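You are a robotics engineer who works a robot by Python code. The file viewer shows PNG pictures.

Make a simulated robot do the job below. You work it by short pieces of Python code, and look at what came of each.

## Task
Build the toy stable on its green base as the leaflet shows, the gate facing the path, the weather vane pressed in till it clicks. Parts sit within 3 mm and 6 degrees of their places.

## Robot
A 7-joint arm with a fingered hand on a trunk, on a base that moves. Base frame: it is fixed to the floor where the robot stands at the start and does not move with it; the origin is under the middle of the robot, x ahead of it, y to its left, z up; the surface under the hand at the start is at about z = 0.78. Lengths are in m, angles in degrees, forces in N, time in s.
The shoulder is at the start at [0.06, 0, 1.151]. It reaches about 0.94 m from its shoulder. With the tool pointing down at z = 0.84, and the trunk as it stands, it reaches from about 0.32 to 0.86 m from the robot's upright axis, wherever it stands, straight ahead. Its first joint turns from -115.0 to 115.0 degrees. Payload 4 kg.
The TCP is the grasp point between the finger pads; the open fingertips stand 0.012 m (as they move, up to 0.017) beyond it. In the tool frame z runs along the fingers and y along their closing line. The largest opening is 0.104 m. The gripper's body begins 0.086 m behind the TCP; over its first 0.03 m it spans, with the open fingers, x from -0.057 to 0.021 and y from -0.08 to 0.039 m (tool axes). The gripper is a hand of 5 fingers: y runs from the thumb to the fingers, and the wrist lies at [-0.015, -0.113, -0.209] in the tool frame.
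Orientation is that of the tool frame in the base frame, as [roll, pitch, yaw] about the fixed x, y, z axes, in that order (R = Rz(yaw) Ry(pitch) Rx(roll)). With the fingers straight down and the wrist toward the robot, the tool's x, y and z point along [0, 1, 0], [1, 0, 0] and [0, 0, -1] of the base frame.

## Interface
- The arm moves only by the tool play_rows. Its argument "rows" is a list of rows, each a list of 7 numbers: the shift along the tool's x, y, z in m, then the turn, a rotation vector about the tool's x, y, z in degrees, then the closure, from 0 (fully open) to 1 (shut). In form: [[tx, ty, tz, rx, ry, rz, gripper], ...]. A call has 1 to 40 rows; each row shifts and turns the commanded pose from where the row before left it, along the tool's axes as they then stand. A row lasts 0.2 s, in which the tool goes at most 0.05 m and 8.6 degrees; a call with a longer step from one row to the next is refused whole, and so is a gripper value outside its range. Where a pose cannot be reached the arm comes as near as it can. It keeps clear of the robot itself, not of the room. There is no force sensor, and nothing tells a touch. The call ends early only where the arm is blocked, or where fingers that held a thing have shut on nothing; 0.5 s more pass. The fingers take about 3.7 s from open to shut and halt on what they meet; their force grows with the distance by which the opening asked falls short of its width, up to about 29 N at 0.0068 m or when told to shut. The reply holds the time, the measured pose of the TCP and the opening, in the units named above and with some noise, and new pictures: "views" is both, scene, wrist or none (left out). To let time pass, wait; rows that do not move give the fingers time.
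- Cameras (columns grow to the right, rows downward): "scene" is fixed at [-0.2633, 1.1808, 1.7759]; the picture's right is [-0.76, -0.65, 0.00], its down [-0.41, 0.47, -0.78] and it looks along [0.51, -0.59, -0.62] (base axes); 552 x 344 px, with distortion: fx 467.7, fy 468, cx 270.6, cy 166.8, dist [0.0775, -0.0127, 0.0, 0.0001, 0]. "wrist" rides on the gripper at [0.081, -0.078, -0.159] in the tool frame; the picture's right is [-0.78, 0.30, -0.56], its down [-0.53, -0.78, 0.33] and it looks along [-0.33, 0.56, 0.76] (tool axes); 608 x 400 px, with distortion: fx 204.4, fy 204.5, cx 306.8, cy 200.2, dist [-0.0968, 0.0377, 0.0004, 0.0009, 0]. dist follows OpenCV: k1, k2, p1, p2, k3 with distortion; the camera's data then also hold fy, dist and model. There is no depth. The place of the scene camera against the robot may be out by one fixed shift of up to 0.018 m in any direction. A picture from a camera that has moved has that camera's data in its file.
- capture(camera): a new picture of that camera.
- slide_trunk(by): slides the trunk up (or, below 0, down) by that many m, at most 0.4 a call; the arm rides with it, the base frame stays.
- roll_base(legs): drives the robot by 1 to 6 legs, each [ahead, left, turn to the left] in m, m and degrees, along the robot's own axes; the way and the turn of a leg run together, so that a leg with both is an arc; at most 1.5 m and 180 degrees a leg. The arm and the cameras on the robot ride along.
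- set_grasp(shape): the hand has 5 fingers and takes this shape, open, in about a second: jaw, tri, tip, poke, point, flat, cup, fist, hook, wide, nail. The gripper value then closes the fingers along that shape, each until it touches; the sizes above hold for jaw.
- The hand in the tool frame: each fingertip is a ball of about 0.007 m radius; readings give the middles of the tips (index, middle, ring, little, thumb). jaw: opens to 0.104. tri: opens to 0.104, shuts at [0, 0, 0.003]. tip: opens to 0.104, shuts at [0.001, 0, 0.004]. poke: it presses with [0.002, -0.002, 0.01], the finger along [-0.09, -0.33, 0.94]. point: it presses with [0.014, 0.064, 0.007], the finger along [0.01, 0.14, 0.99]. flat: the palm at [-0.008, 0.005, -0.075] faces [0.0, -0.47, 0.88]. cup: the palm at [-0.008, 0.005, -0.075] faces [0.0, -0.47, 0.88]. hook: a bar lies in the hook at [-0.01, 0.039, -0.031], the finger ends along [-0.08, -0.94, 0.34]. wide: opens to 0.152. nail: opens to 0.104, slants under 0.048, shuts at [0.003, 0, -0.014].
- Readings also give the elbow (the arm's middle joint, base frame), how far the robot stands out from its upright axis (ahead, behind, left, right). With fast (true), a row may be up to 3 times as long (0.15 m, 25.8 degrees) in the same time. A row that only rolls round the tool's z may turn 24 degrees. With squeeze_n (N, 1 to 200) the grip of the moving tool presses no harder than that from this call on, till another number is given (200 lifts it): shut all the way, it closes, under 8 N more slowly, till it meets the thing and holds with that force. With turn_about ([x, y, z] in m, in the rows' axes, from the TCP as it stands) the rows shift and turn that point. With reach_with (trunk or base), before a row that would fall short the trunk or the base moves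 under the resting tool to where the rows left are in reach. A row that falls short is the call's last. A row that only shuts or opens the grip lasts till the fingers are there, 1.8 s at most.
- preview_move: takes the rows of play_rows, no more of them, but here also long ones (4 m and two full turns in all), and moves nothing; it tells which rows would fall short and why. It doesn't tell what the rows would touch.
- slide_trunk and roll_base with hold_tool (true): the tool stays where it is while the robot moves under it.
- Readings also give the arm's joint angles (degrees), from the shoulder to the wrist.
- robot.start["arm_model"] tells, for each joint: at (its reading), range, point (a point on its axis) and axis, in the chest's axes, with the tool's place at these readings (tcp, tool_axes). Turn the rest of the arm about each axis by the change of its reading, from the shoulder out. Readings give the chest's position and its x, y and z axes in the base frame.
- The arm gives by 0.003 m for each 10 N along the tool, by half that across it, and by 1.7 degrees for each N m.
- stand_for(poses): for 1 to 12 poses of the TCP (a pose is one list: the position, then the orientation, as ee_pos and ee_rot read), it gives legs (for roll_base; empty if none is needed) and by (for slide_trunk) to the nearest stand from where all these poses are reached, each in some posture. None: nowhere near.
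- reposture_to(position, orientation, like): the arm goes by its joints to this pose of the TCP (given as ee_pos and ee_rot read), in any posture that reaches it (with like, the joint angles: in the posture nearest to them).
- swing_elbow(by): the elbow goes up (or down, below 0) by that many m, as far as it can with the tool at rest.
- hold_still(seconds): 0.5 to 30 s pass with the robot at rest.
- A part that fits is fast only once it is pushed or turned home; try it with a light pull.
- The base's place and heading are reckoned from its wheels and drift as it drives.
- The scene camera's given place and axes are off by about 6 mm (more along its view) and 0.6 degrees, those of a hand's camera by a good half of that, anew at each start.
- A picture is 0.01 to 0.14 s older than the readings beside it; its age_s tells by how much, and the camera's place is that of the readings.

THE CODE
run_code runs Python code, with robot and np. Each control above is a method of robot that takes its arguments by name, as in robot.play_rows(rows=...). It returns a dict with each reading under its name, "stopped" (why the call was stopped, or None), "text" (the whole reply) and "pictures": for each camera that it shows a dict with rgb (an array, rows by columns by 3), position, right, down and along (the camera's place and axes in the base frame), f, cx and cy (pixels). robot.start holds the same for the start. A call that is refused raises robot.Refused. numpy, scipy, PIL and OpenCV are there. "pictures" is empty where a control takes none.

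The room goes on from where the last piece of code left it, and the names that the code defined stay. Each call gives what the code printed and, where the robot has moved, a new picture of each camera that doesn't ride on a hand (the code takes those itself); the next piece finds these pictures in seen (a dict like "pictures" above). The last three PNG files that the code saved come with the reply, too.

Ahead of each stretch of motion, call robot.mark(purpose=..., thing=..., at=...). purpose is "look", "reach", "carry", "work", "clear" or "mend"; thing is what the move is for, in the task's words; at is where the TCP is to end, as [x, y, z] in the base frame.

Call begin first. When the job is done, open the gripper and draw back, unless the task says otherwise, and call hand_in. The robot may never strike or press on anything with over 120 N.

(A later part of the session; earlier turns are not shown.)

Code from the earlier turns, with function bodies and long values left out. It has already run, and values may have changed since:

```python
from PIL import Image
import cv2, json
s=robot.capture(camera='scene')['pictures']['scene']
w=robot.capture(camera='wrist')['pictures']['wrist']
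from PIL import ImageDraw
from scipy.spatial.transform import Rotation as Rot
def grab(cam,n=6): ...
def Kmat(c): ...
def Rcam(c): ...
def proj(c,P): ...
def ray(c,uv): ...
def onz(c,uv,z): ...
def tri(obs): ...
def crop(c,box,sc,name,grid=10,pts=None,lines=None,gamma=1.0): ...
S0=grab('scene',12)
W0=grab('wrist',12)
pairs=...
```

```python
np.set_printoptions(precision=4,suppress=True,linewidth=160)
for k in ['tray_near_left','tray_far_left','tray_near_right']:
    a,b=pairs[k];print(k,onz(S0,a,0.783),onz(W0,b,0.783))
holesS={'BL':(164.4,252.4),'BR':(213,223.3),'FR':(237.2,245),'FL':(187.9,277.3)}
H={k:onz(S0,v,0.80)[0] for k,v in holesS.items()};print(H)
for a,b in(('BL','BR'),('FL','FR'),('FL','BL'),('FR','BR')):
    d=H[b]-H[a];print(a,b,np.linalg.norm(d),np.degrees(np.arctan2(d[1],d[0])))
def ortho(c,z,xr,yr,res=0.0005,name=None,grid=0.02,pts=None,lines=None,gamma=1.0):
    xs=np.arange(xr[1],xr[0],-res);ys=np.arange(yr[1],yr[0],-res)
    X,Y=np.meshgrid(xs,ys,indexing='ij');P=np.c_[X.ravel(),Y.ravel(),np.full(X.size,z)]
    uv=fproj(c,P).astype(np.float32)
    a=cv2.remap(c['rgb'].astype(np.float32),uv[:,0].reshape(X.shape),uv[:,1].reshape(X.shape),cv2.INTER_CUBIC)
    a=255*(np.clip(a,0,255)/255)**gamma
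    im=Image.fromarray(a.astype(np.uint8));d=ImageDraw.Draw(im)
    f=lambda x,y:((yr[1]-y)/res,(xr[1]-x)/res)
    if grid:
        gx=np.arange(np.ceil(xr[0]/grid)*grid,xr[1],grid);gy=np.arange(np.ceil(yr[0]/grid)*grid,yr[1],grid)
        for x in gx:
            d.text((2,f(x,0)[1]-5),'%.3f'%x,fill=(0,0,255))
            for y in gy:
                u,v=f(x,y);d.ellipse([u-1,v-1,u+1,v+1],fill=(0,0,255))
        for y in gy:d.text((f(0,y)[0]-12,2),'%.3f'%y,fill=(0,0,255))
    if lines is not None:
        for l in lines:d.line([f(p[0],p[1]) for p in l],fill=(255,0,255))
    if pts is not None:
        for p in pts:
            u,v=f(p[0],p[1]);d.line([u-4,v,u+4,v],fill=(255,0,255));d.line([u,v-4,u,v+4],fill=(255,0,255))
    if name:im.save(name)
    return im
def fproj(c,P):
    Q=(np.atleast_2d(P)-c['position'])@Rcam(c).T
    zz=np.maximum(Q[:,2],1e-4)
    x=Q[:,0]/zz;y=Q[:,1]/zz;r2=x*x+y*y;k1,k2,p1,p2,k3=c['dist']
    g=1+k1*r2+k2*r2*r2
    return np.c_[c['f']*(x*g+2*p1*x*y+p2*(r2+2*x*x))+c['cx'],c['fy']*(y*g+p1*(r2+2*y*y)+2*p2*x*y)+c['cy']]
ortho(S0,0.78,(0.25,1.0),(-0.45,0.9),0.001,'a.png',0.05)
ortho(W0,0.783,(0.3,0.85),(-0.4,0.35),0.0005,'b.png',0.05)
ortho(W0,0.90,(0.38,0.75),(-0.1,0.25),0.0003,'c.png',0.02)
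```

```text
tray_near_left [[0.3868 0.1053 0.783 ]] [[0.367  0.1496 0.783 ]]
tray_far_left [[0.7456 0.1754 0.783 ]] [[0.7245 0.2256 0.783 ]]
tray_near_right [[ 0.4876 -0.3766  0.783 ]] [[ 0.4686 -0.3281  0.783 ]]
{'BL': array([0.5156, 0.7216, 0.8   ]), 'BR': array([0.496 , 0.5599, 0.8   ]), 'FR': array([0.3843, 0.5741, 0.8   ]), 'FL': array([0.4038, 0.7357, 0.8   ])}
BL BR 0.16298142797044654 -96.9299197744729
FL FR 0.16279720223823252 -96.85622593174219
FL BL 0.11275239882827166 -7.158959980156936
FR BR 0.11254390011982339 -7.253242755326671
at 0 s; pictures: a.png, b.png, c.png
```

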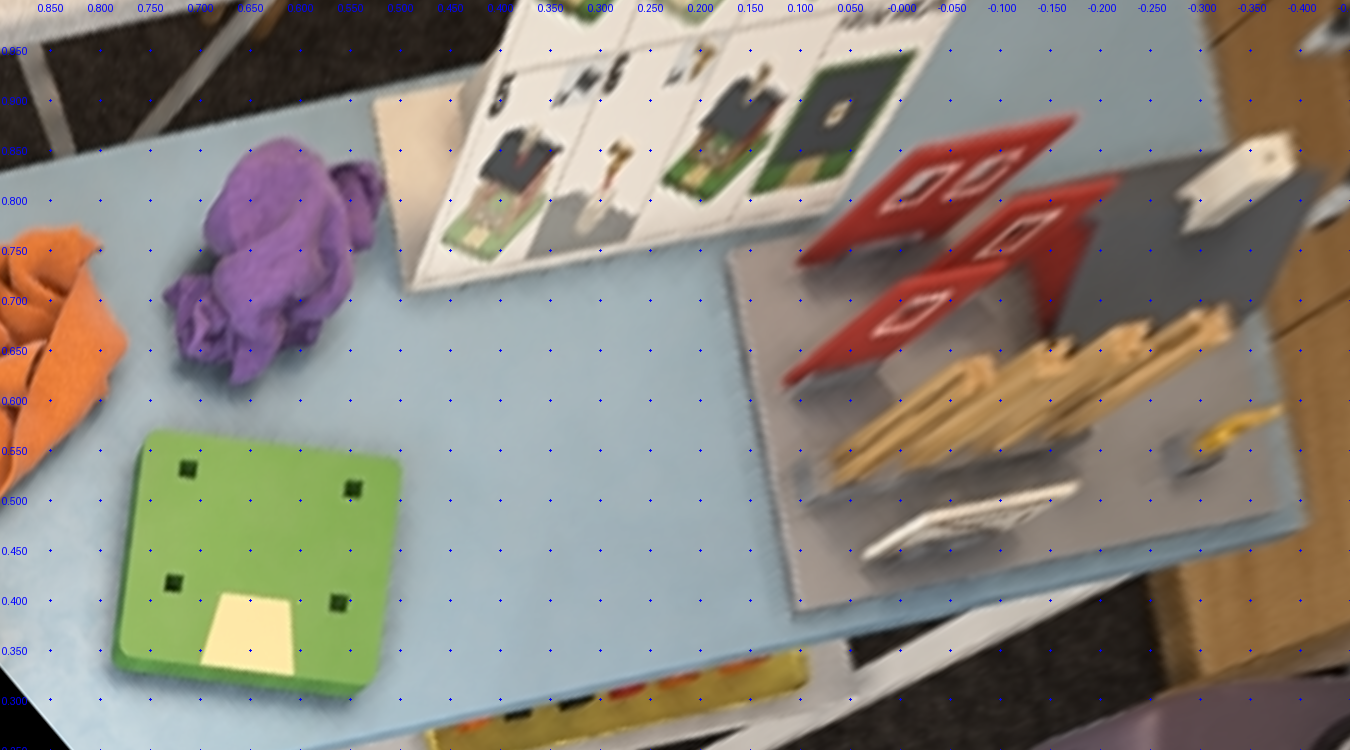

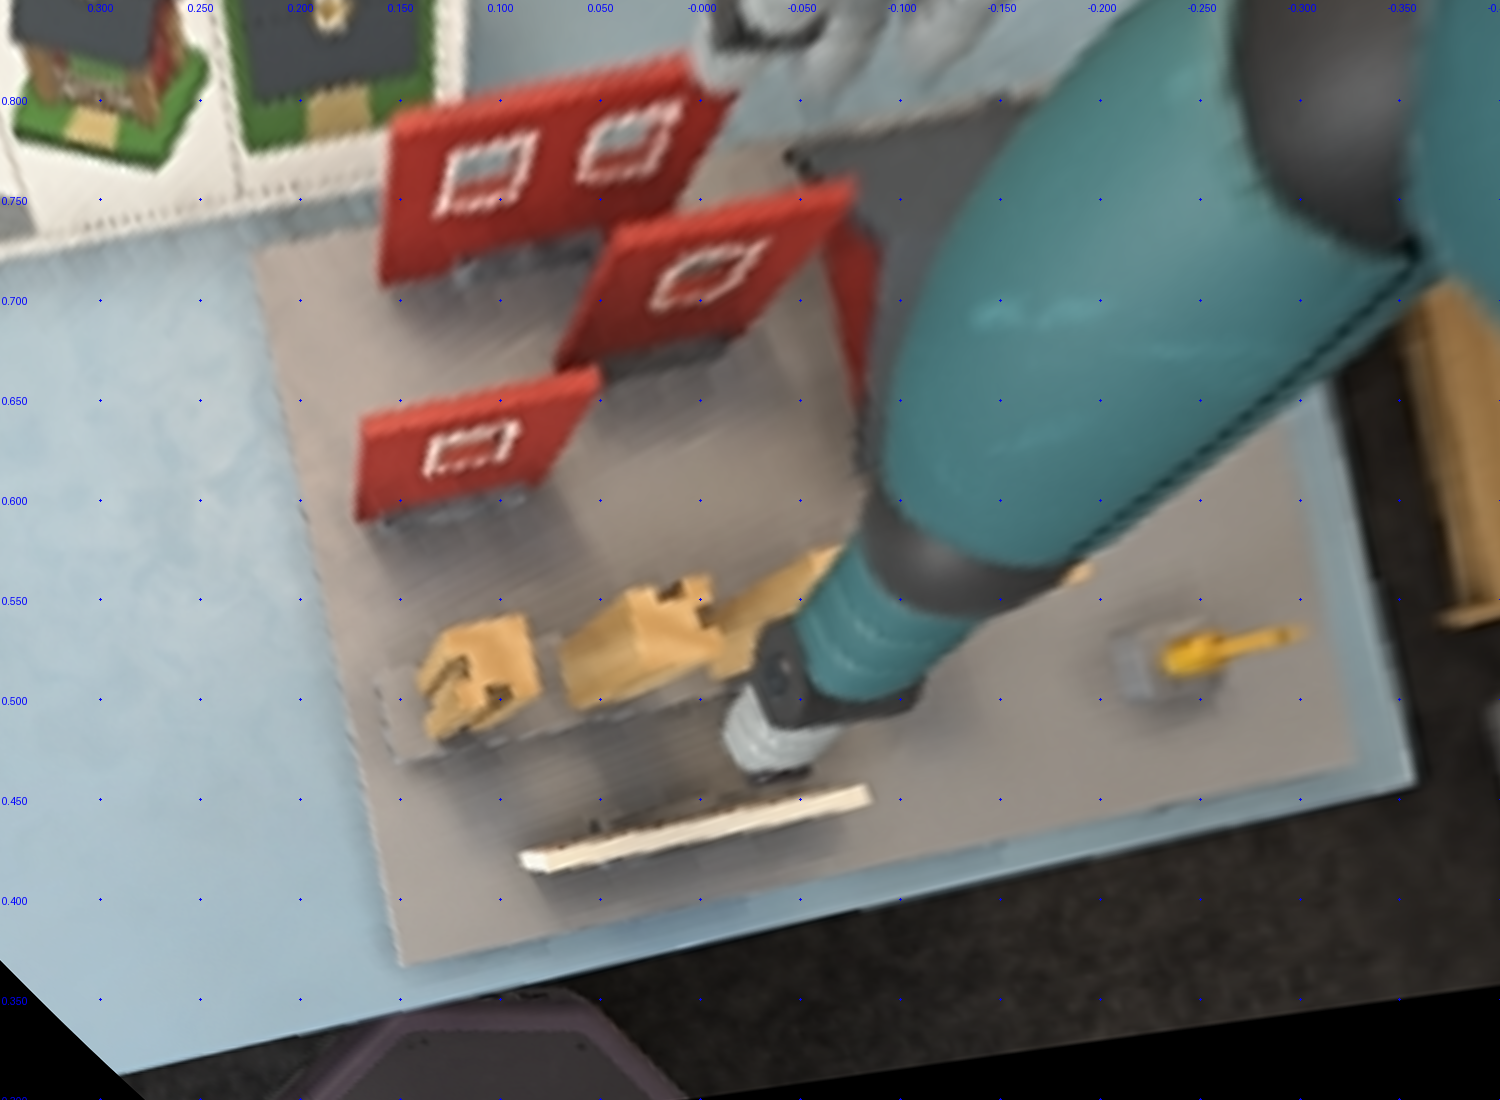

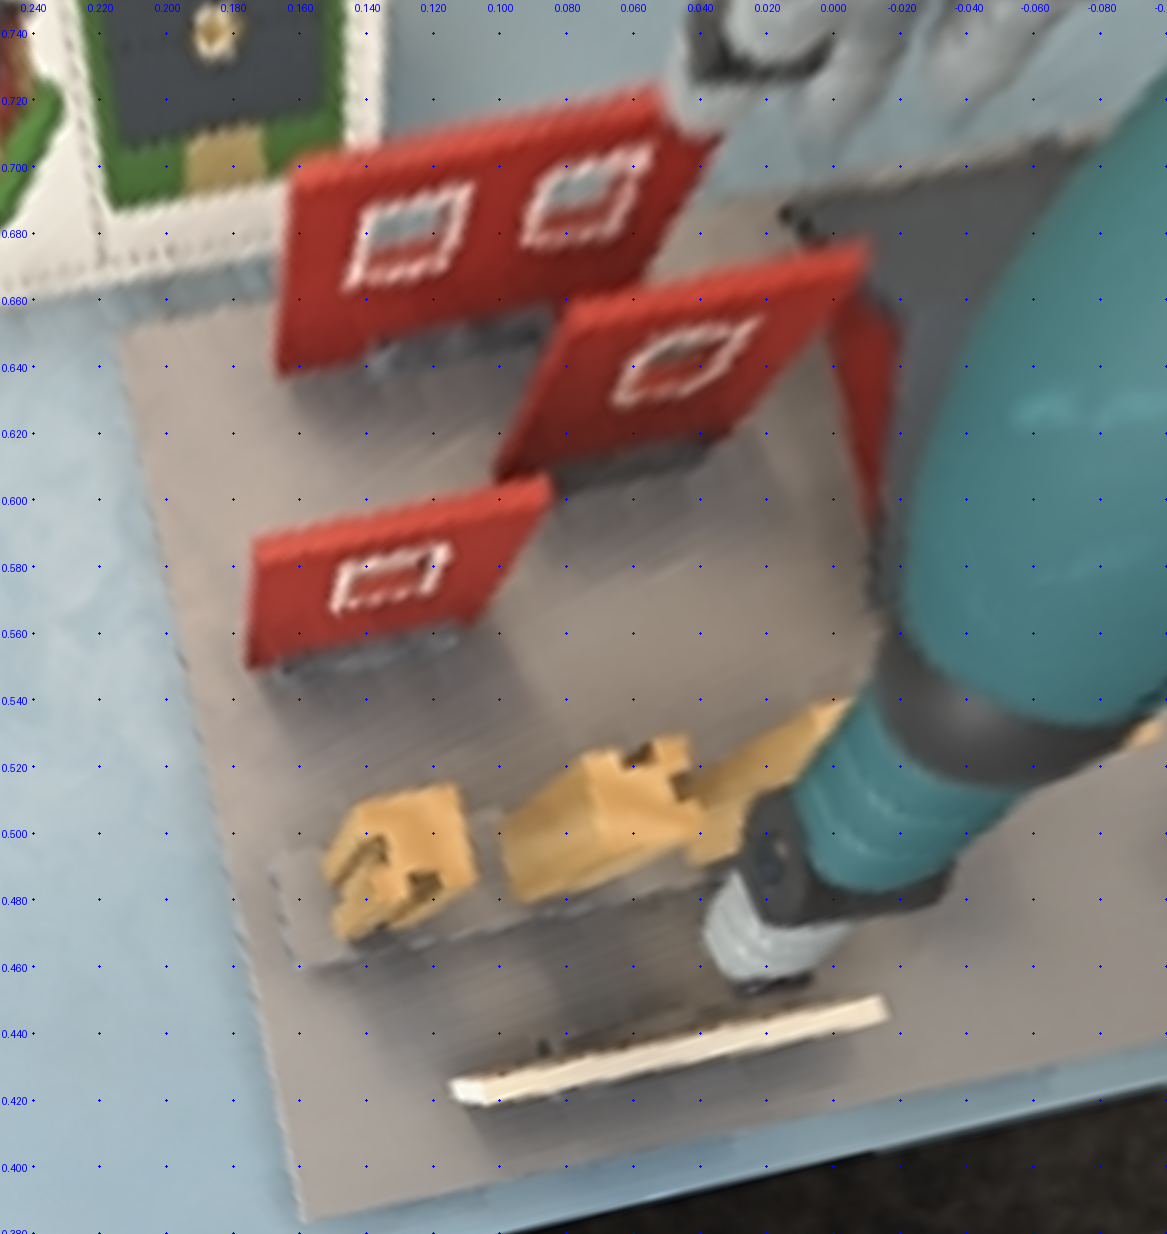

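```python
poses=[[0.495,0.125,0.88,180,0,102],[0.71,0.10,0.87,180,0,102],[0.435,0.02,0.83,180,0,102],[0.715,-0.165,0.86,180,0,102],[0.715,-0.165,1.03,180,0,102],[0.52,-0.235,0.81,180,0,102],
[0.50,0.765,0.88,180,0,83],[0.385,0.78,0.88,180,0,83],[0.365,0.61,0.88,180,0,83],[0.44,0.77,1.02,180,0,173],[0.42,0.61,0.88,180,0,173],[0.43,0.69,1.06,180,0,83]]
r=robot.stand_for(poses=poses);print(r)
am=robot.start['arm_model']
pt=np.array(am['point']);print([np.linalg.norm(pt[3]-pt[1]),np.linalg.norm(pt[5]-pt[3])])
def RM(rpy): return Rot.from_euler('xyz',rpy,degrees=True).as_matrix()
for st in [(0,0.18),(0.015,0.2),(0,0.22)]:
    sh=np.array([0.06+st[0],st[1],1.151])
    print(st,np.array([np.linalg.norm(np.array(p[:3])+RM(p[3:])@[-0.015,-0.113,-0.209]-sh) for p in poses]))
print(onz(W0,[(0,359),(100,349),(200,348.5),(369,351.5)],0.78))
```

```text
{'stopped': None, 'text': 'legs: [[0.075, 0.15, 0.0], [0.0, 0.0, 15.0]]\nby: 0.0', 'legs': [[0.075, 0.15, 0.0], [0.0, 0.0, 15.0]], 'by': 0.0, 'pictures': {}}
[np.float64(0.349962297969367), np.float64(0.3499665984061907)]
(0, 0.18) [0.3462 0.56   0.3513 0.6733 0.6741 0.5892 0.6716 0.638  0.4736 0.6148 0.4839 0.5817]
(0.015, 0.2) [0.3382 0.5501 0.3521 0.673  0.6737 0.5961 0.6469 0.6143 0.4495 0.59   0.4596 0.5577]
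(0, 0.22) [0.359  0.5697 0.3753 0.6969 0.6976 0.6204 0.6371 0.6006 0.4377 0.5843 0.4587 0.5471]
[[ 0.3117  0.2914  0.78  ]
 [ 0.3279  0.2139  0.78  ]
 [ 0.3593  0.0787  0.78  ]
 [ 0.4565 -0.3596  0.78  ]]
at 0 s; pictures: scene
```

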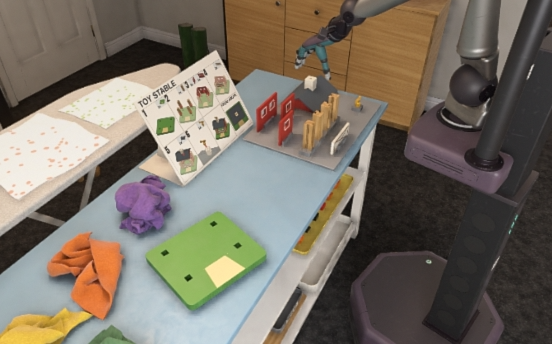

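```python
robot.mark(purpose='reach',thing='stand between the parts tray and the green base',at=[0.53,0.295,1.085])
r=robot.roll_base(legs=[[0.02,0.185,0]]);print(r['text'])
last=r
W1=grab('wrist',12);S1=grab('scene',8)
print({k:W1[k] for k in('position','right','down','along')})
crop(W1,(0,0,608,400),3,'a.png',grid=0)
ps=[robot.capture(camera='wrist')['pictures']['wrist'] for _ in range(8)]
print(np.array([np.r_[p['position'],p['along'],p['right']] for p in ps]))
```

```text
time: 2.1
ee_pos: [0.5301, 0.2965, 1.086]
ee_rot: [-179.9, -0.1, 90.2]
width: 0.1037
shape: jaw
fingertips: [[0.0065, 0.0586, 0.003], [-0.0114, 0.059, 0.0041], [-0.0284, 0.0587, 0.0005], [-0.0432, 0.057, -0.0192], [-0.0006, -0.0594, 0.0022]]
joint angles: [-63.1, 12.2, -52.3, 116.8, 3.5, 19.0, 11.7]
elbow: [0.113, 0.2505, 1.4925]
trunk travel left (down, up): [-0.731, 0.259]
robot x, y, heading: [0.0218, 0.1845, -0.1]
stands out: [0.586, 0.276, 0.277, 0.276]
chest position: [0.0328, 0.1877, 1.1516]
chest axes: [[0.9999, 0.0017, -0.0103], [-0.0017, 1.0, -0.0024], [0.0103, 0.0025, 0.9999]]
{'position': array([0.4517, 0.3757, 1.2456]), 'right': array([ 0.3011, -0.777 ,  0.5527]), 'down': array([-0.7754, -0.5369, -0.3323]), 'along': array([ 0.555 , -0.3285, -0.7642])}
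[[ 0.4517  0.3757  1.2456  0.555  -0.3285 -0.7642  0.3011 -0.777   0.5527]
 [ 0.4517  0.3757  1.2456  0.555  -0.3285 -0.7642  0.3011 -0.777   0.5527]
 [ 0.4517  0.3757  1.2456  0.555  -0.3285 -0.7642  0.3011 -0.777   0.5527]
 [ 0.4517  0.3757  1.2456  0.555  -0.3285 -0.7642  0.3011 -0.777   0.5527]
 [ 0.4517  0.3757  1.2456  0.555  -0.3285 -0.7642  0.3011 -0.777   0.5527]
 [ 0.4517  0.3757  1.2456  0.555  -0.3285 -0.7642  0.3011 -0.777   0.5527]
 [ 0.4517  0.3757  1.2456  0.555  -0.3285 -0.7642  0.3011 -0.777   0.5527]
 [ 0.4517  0.3757  1.2456  0.555  -0.3285 -0.7642  0.3011 -0.777   0.5527]]
at 2 s; pictures: scene, a.png
```

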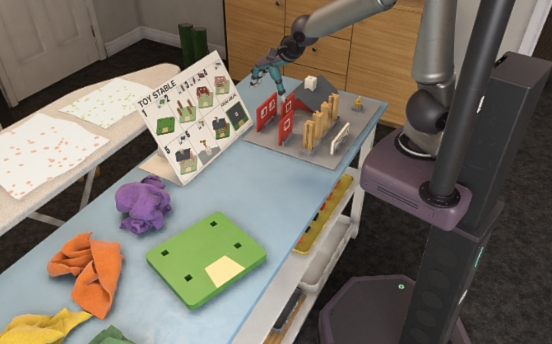

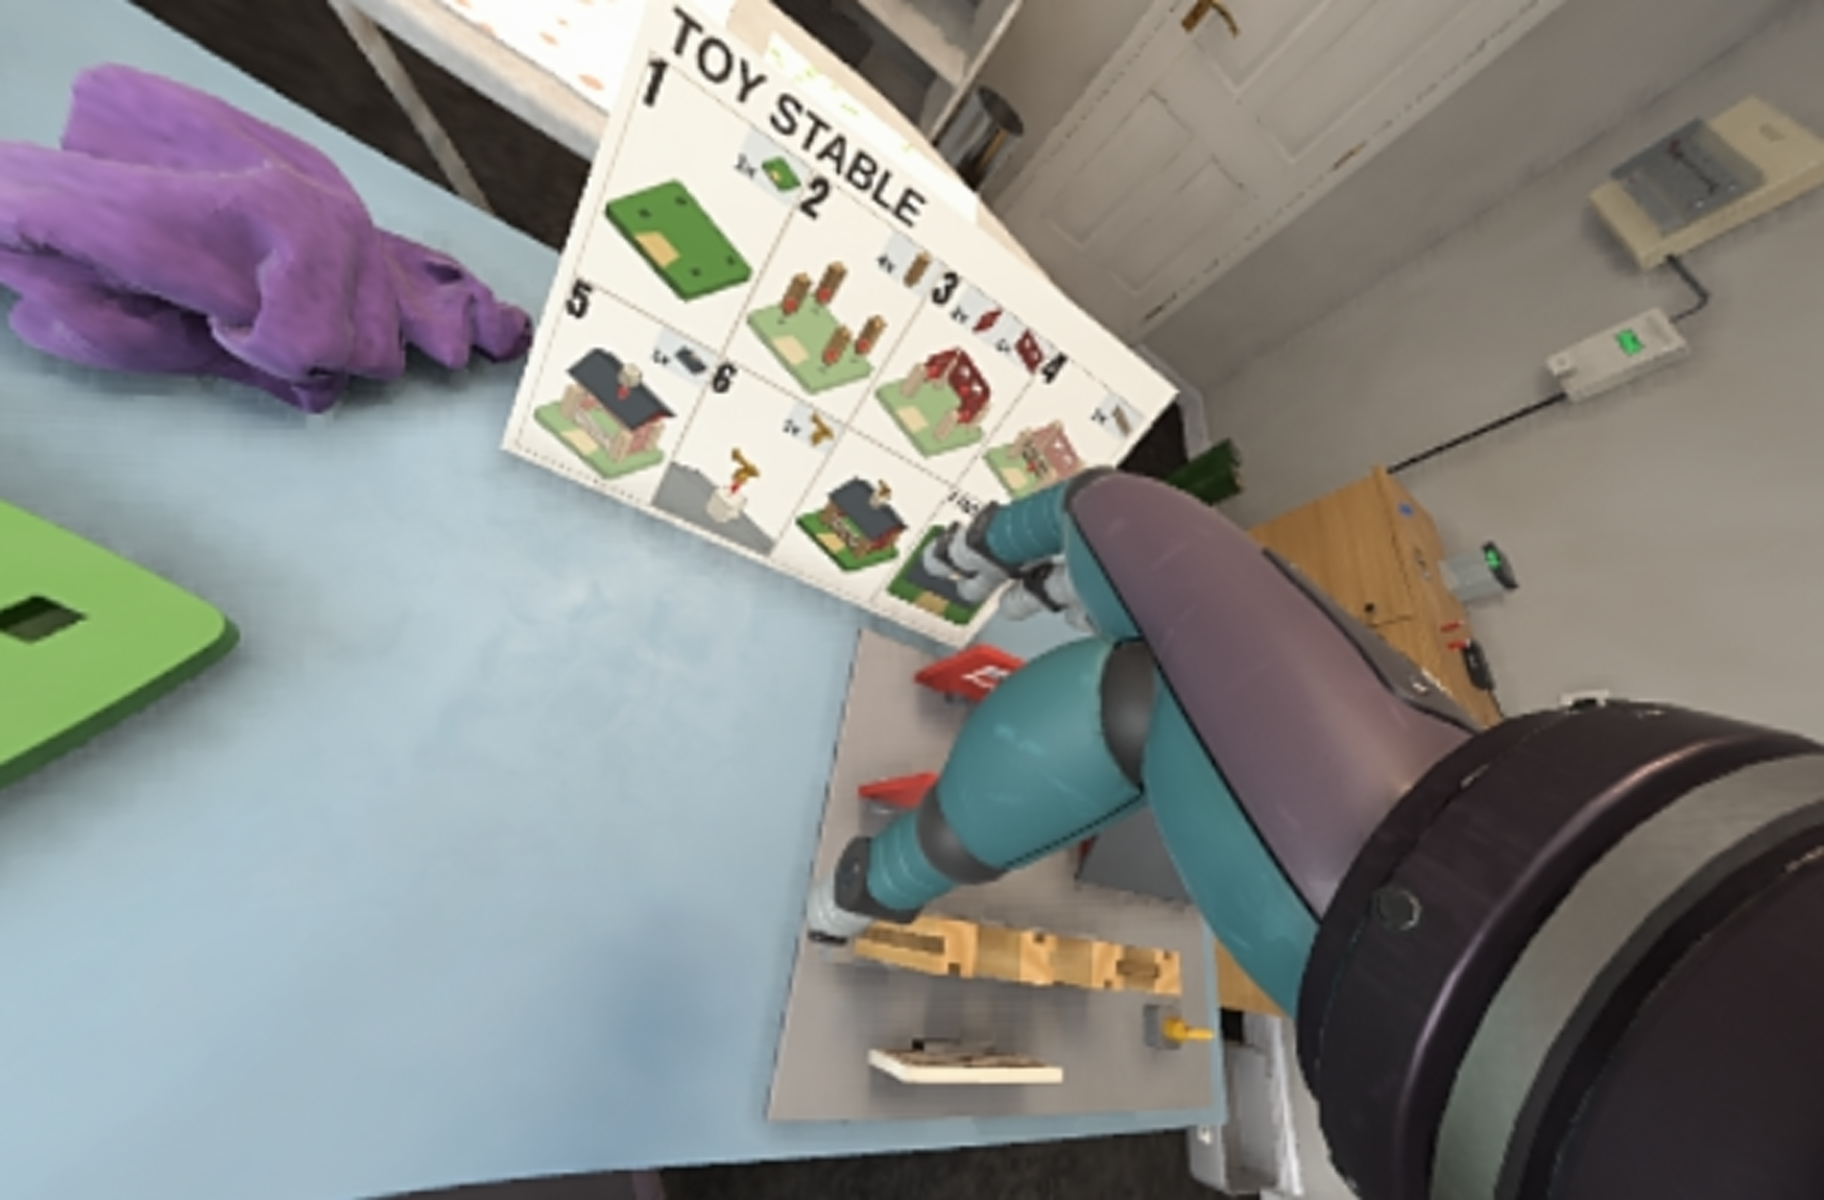

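```python
crop(W1,(250,290,415,380),10,'a.png')
# leaflet corners by two wrist views
cs={'bl':((75.3,83),(167.3,149.3)),'tr':((336,68.5),(392.5,130.5)),}
for k,(a,b) in cs.items(): print(k,tri([(W0,a),(W1,b)]))
for k,a,b in [('tnl',(163.5,331.5),(255.5,373)),('tfl',(227.3,162.5),(287,209.5))]: print(k,tri([(W0,a),(W1,b)]))
def rectify(c,O,ex,ey,w,h,res):
    X,Y=np.meshgrid(np.arange(0,w,res),np.arange(0,h,res))
    P=O+X.reshape(-1,1)*ex+Y.reshape(-1,1)*ey
    uv=fproj(c,P).astype(np.float32)
    a=cv2.remap(c['rgb'].astype(np.float32),uv[:,0].reshape(X.shape),uv[:,1].reshape(X.shape),cv2.INTER_CUBIC)
    return np.clip(a,0,255).astype(np.uint8)
bl=tri([(W0,cs['bl'][0]),(W1,cs['bl'][1])])[0];tr=tri([(W0,cs['tr'][0]),(W1,cs['tr'][1])])[0]
br=onz(W1,(321,215),bl[2])[0];ex=(br-bl)/np.linalg.norm(br-bl);up=tr-bl;wL=up@ex;up=up-wL*ex;hL=np.linalg.norm(up);up/=hL
print(br,wL,hL,up)
LEAF=(bl+up*hL,ex,-up,wL,hL)
Image.fromarray(rectify(W0,*LEAF,0.00025)).save('b.png')
Image.fromarray(rectify(W1,*LEAF,0.00025)).save('c.png')
```

```text
bl (array([0.6831, 0.5327, 0.7868]), [array([ 0.2, -0.1]), array([-0.1,  0.1])])
tr (array([0.9084, 0.1489, 1.0495]), [array([ 0., -0.]), array([-0.,  0.])])
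tnl (array([0.369 , 0.1503, 0.7927]), [array([ 0.3, -0.5]), array([-0.2,  0.4])])
tfl (array([0.7183, 0.2248, 0.7928]), [array([-0.,  0.]), array([ 0., -0.])])
[0.7697 0.1178 0.7868] 0.4218259827369596 0.2986738200455073 [0.4655 0.0972 0.8797]
at 2 s; pictures: a.png, b.png, c.png
```

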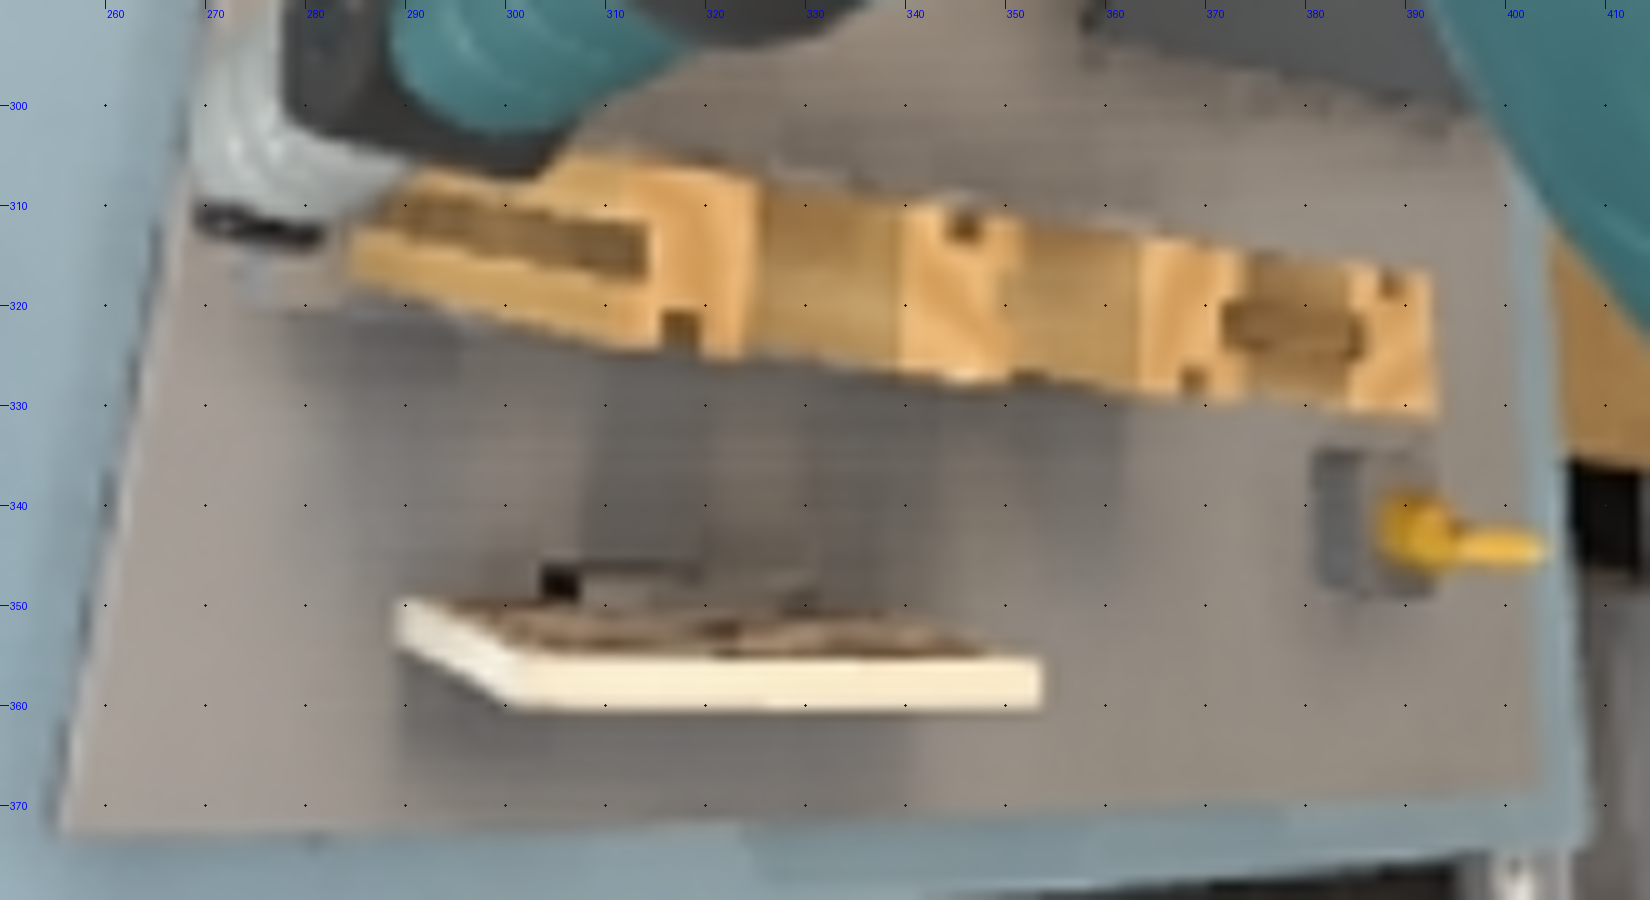

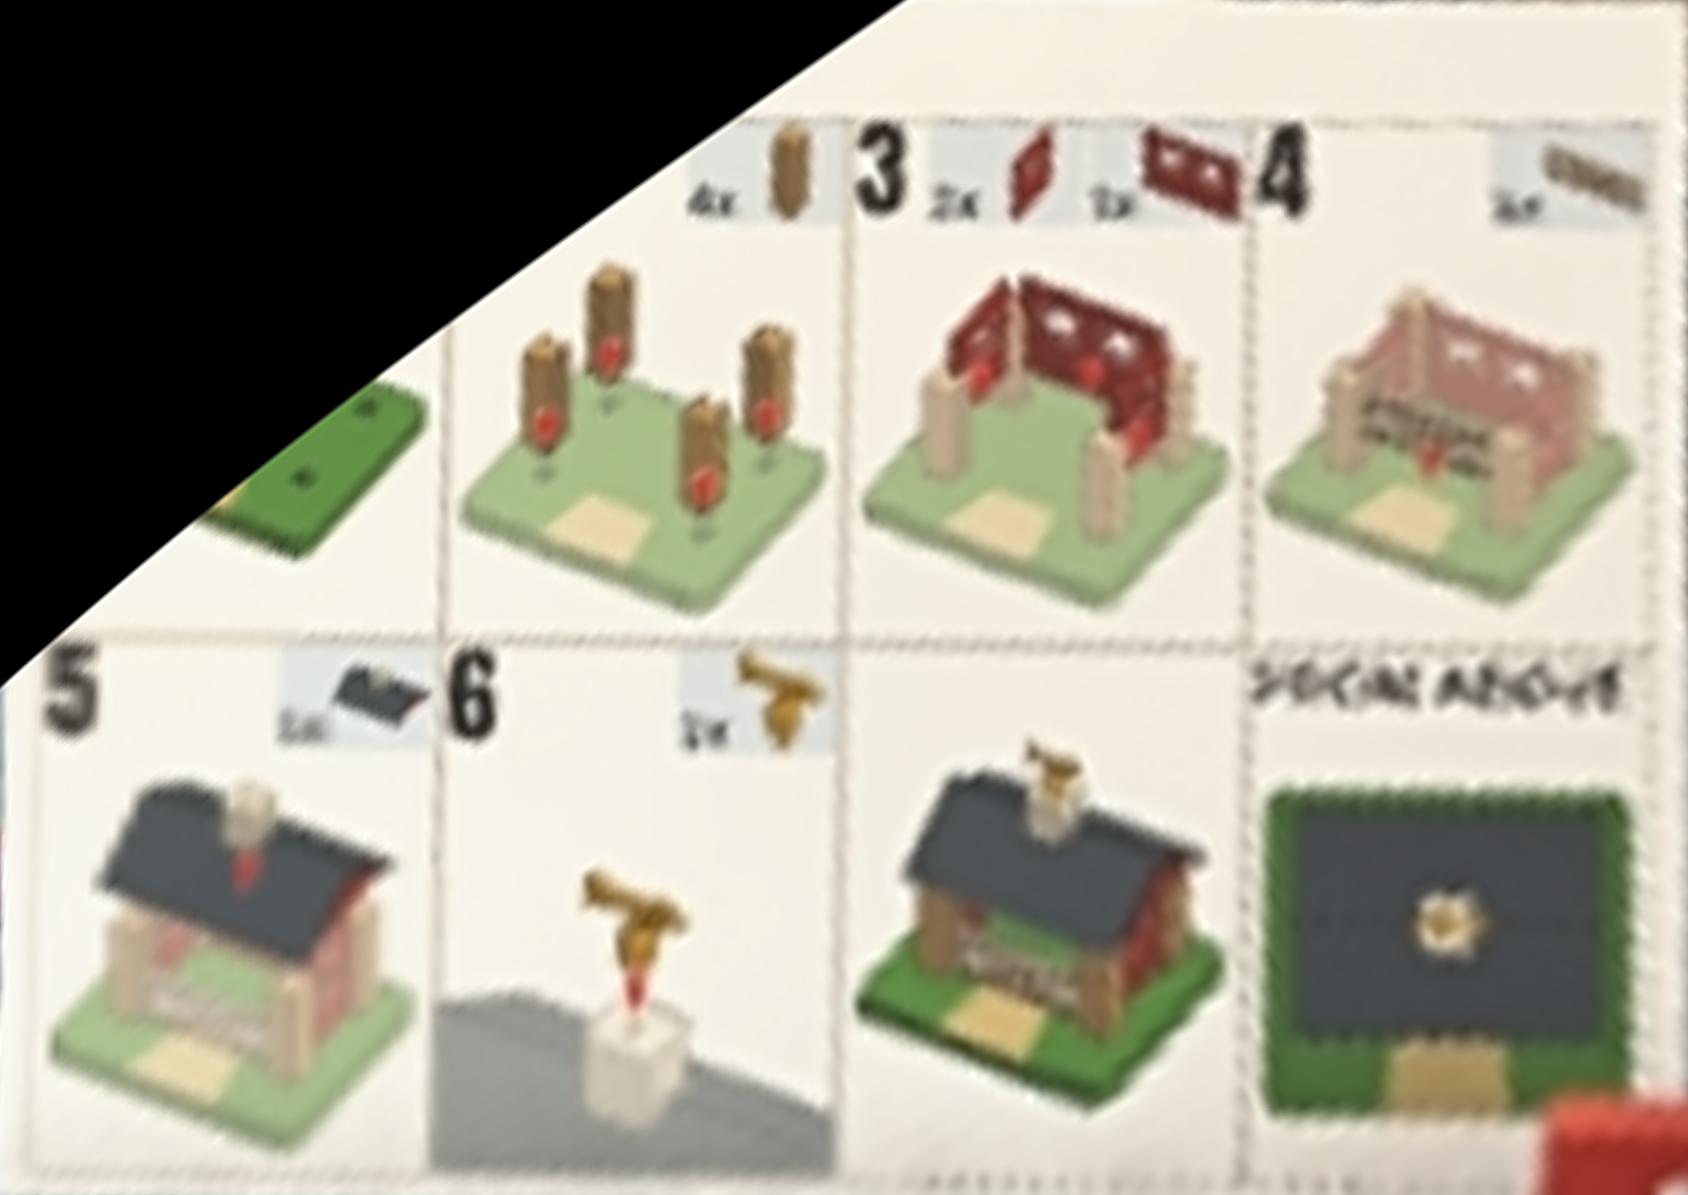

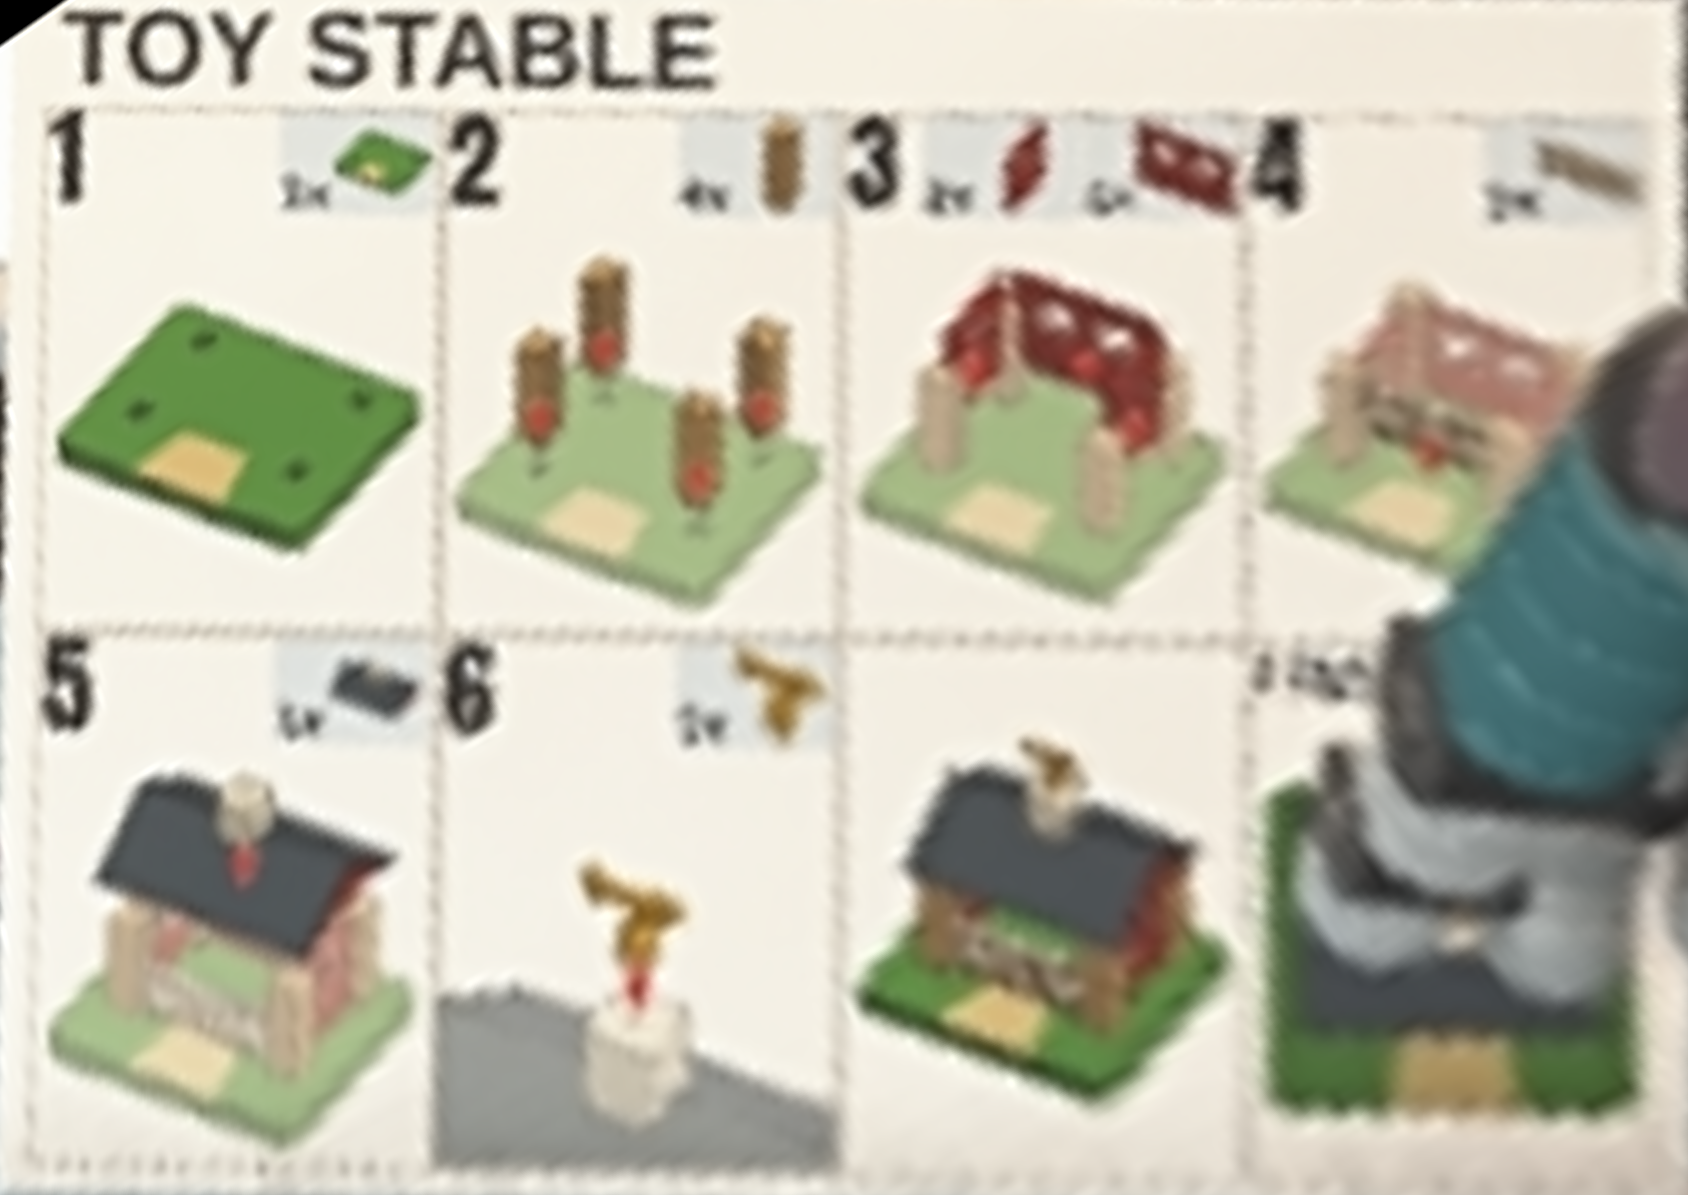

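```python
for c,rr in((W0,robot.start),(W1,last)):
    R=RM(rr['ee_rot']);print(R.T@(c['position']-rr['ee_pos']),(Rcam(c)@R).ravel())
for k,a,b in [('p1 far right',(241.2,254.3),(325.3,307.3)),('p1 near right',(236.3,272.7),(323.7,325.3)),('p2 near left',(259.5,278),(339.7,326.7)),('p2 far left',(262.7,259.7),(340,309.7)),('gate R',(290.3,323),(353.6,357.7)),('vane tip',(360.5,315.7),(404,344.5))]:
    print(k,tri([(W0,a),(W1,b)]))
def slerp(R0,R1,t): return Rot.from_rotvec(Rot.from_matrix(R1@R0.T).as_rotvec()*t).as_matrix()@R0
def rounded(P,rad):
    P=[np.array(p,float) for p in P];out=[P[0]]
    for i in range(1,len(P)-1):
        a=P[i-1]-P[i];b=P[i+1]-P[i];la=np.linalg.norm(a);lb=np.linalg.norm(b)
        rr=rad[i-1] if hasattr(rad,'__len__') else rad
        A=P[i]+a/la*min(rr,la*(0.5 if i>1 else 0.95));B=P[i]+b/lb*min(rr,lb*(0.5 if i<len(P)-2 else 0.95))
        for t in np.linspace(0,1,15):out.append((1-t)**2*A+2*t*(1-t)*P[i]+t*t*B)
    out.append(P[-1]);return np.array(out)
def plan(p0,R0,wps,R1,v=0.045,acc=0.014,rad=0.05,w=7.5,rspan=(0,1),nmin=1):
    C=rounded([p0]+list(wps),rad);s=np.r_[0,np.cumsum(np.linalg.norm(np.diff(C,axis=0),axis=1))];L=max(s[-1],1e-9)
    vp=min(v,np.sqrt(L*acc));T=L/vp+vp/acc
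    def frac(t):
        t=t*T;ta=vp/acc
        return (0.5*acc*t*t if t<ta else (L-0.5*acc*(T-t)**2 if t>T-ta else 0.5*vp*ta+vp*(t-ta)))/L
    n=max(nmin,int(np.ceil(T)))
    ang=np.degrees(Rot.from_matrix(R1@R0.T).magnitude())
    while True:
        fs=np.array([frac(i/n) for i in range(n+1)])
        rs=np.clip((fs-rspan[0])/(rspan[1]-rspan[0]),0,1)
        if (np.diff(rs)*ang).max()<=w:break
        n+=1
    return [(np.array([np.interp(f*L,s,C[:,j]) for j in range(3)]),slerp(R0,R1,q)) for f,q in zip(fs[1:],rs[1:])]
def torows(p0,R0,poses,gs):
    rows=[]
    for (p,R),g in zip(poses,gs):
        rows.append([float(x) for x in np.r_[R0.T@(p-p0),np.degrees(Rot.from_matrix(R0.T@R).as_rotvec()),g]]);p0,R0=p,R
    return rows
def down(yaw): return RM([180,0,yaw])
ortho(W0,0.905,(0.46,0.56),(0.02,0.16),0.0001,'a.png',0.01)
ortho(W1,0.905,(0.46,0.58),(-0.12,0.16),0.00017,'b.png',0.01)
```

```text
[ 0.0799 -0.0782 -0.1588] [-0.777   0.2951 -0.5561 -0.5338 -0.7772  0.3333 -0.3338  0.5558  0.7614]
[ 0.0798 -0.0784 -0.1593] [-0.7771  0.2975 -0.5546 -0.5348 -0.7767  0.3328 -0.3318  0.5552  0.7627]
p1 far right (array([0.5139, 0.1151, 0.908 ]), [array([ 0.3, -0.5]), array([-0.2,  0.4])])
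p1 near right (array([0.4843, 0.1095, 0.9092]), [array([ 0.1, -0.1]), array([-0. ,  0.1])])
p2 near left (array([0.4926, 0.0707, 0.9086]), [array([ 0.1, -0.2]), array([-0.1,  0.2])])
p2 far left (array([0.5219, 0.0777, 0.9073]), [array([ 0.1, -0.2]), array([-0.1,  0.2])])
gate R (array([ 0.4512, -0.0491,  0.8426]), [array([ 0.1, -0.2]), array([-0.1,  0.2])])
vane tip (array([ 0.5227, -0.2409,  0.84  ]), [array([ 0., -0.]), array([-0.,  0.])])
at 2 s; pictures: a.png, b.png
```

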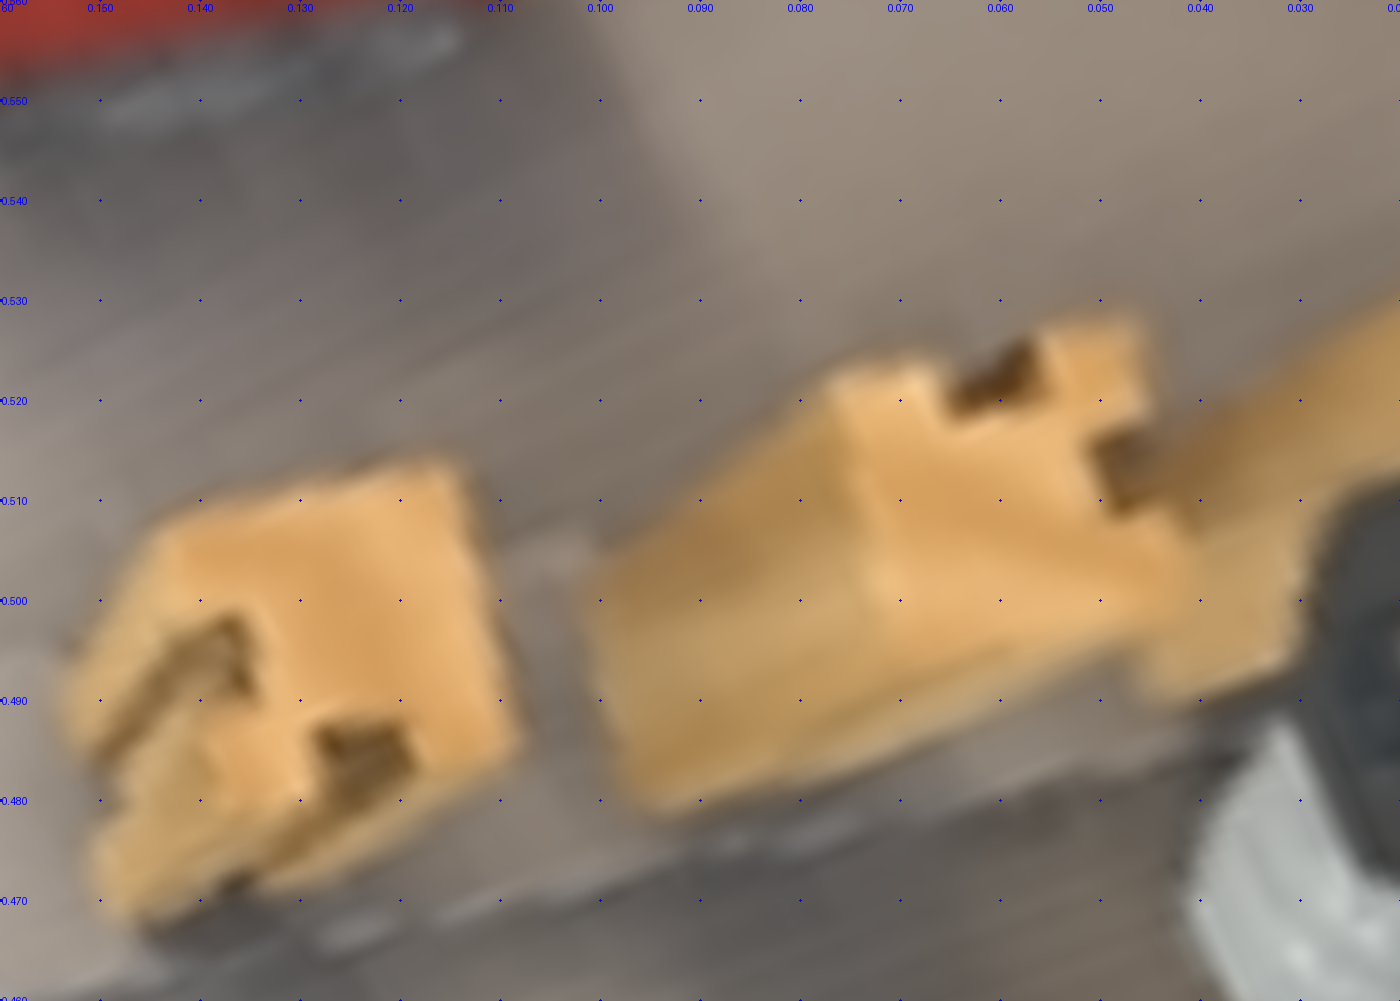

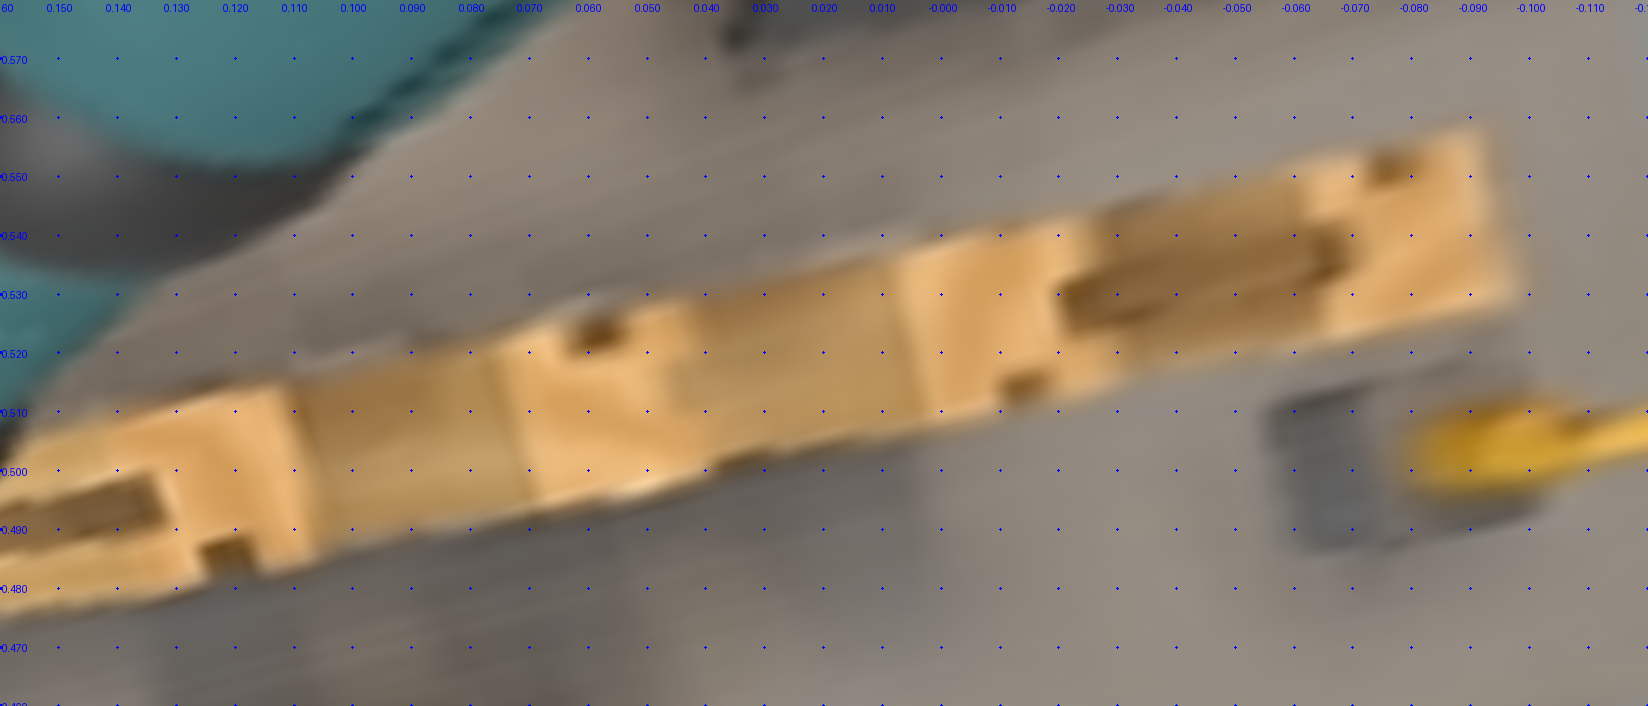

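```python
VIEWS={'W0':W0,'W1':W1};LOG=[]
CMD={'p':np.array(last['ee_pos']),'R':RM(last['ee_rot']),'g':0.0}
def show(r):
    print('t',r['time'],'pos',r['ee_pos'],'rot',r['ee_rot'],'w',r['width'],'stop',r['stopped'],'err mm',((np.array(r['ee_pos'])-CMD['p'])*1000).round(1),'rot err',np.degrees(Rot.from_matrix(RM(r['ee_rot'])@CMD['R'].T).as_rotvec()).round(2));print('  q',r['joint angles'],'elbow',r['elbow'],'chest',r['chest position'])
def mkrows(wps,R1=None,g=None,gspan=(0,1),**kw):
    R1=CMD['R'] if R1 is None else R1;g=CMD['g'] if g is None else g
    ps=plan(CMD['p'],CMD['R'],wps,R1,**kw);n=len(ps)
    gs=[CMD['g']+(g-CMD['g'])*np.clip(((i+1)/n-gspan[0])/(gspan[1]-gspan[0]),0,1) for i in range(n)]
    return torows(CMD['p'],CMD['R'],ps,gs),ps,g
def go(wps,R1=None,g=None,sq=None,**kw):
    global last
    rows,ps,g=mkrows(wps,R1,g,**kw)
    a={} if sq is None else {'squeeze_n':sq}
    r=robot.play_rows(rows=rows,**a);CMD.update(p=ps[-1][0],R=ps[-1][1],g=g);last=r;LOG.append((dict(CMD),r));show(r)
    if r['stopped']:print(r['text'])
    return r
def look(name,n=8):
    c=grab('wrist',n);c.pop('raw');c['ee']=np.array(last['ee_pos']);c['eeR']=RM(last['ee_rot']);c['cmd']=dict(CMD);c['tips']=np.array(last['fingertips']);VIEWS[name]=c;return c
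tgt=np.array([0.4955,0.1285,0.955])
robot.mark(purpose='reach',thing='first post',at=[0.4955,0.1285,0.89])
r=robot.set_grasp(shape='tri');print(r['text']);last=r
CMD.update(p=np.array(r['ee_pos']),R=RM(r['ee_rot']))
rows,_,_=mkrows([[0.50,0.15,1.0],tgt],down(102),0.38)
print(len(rows),robot.preview_move(rows=rows)['text'])
r=go([[0.50,0.15,1.0],tgt],down(102),0.38);print(r['fingertips'])
c=look('p1h');crop(c,(0,0,608,400),3,'a.png',grid=0)
```

```text
time: 3.0
ee_pos: [0.5301, 0.2966, 1.0861]
ee_rot: [-179.9, -0.1, 90.1]
width: 0.1022
shape: tri
fingertips: [[0.0078, 0.0578, 0.0028], [-0.0098, 0.0589, 0.0039], [-0.0248, -0.007, -0.0503], [-0.0358, -0.009, -0.0558], [-0.0006, -0.0594, 0.0022]]
joint angles: [-63.1, 12.2, -52.3, 116.8, 3.5, 19.1, 11.8]
elbow: [0.113, 0.2505, 1.4925]
trunk travel left (down, up): [-0.731, 0.259]
robot x, y, heading: [0.0219, 0.1847, -0.1]
stands out: [0.585, 0.276, 0.277, 0.276]
chest position: [0.0329, 0.188, 1.1516]
chest axes: [[0.9999, 0.0016, -0.0103], [-0.0016, 1.0, -0.0026], [0.0102, 0.0026, 0.9999]]
9 every row is in reach
fingertips at the last pose, as now bent (base frame): [[0.548, 0.147, 0.952], [0.552, 0.131, 0.951], [0.49, 0.101, 1.004], [0.491, 0.09, 1.01], [0.435, 0.115, 0.952]]
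t 6.3 pos [0.4915, 0.1266, 0.9556] rot [180.0, 0.1, 101.9] w 0.0658 stop None err mm [-4.  -1.9  0.6] rot err [-0.1  -0.02 -0.1 ]
  q [11.2, 23.6, -8.4, 127.8, 104.2, 21.6, -128.4] elbow [0.2202, 0.1551, 1.4725] chest [0.0325, 0.1875, 1.1536]
[[0.0089, 0.0388, 0.0036], [-0.0086, 0.0395, 0.004], [-0.0255, -0.007, -0.0549], [-0.0364, -0.0084, -0.0621], [0.0002, -0.04, 0.0026]]
at 6 s; pictures: scene, a.png
```

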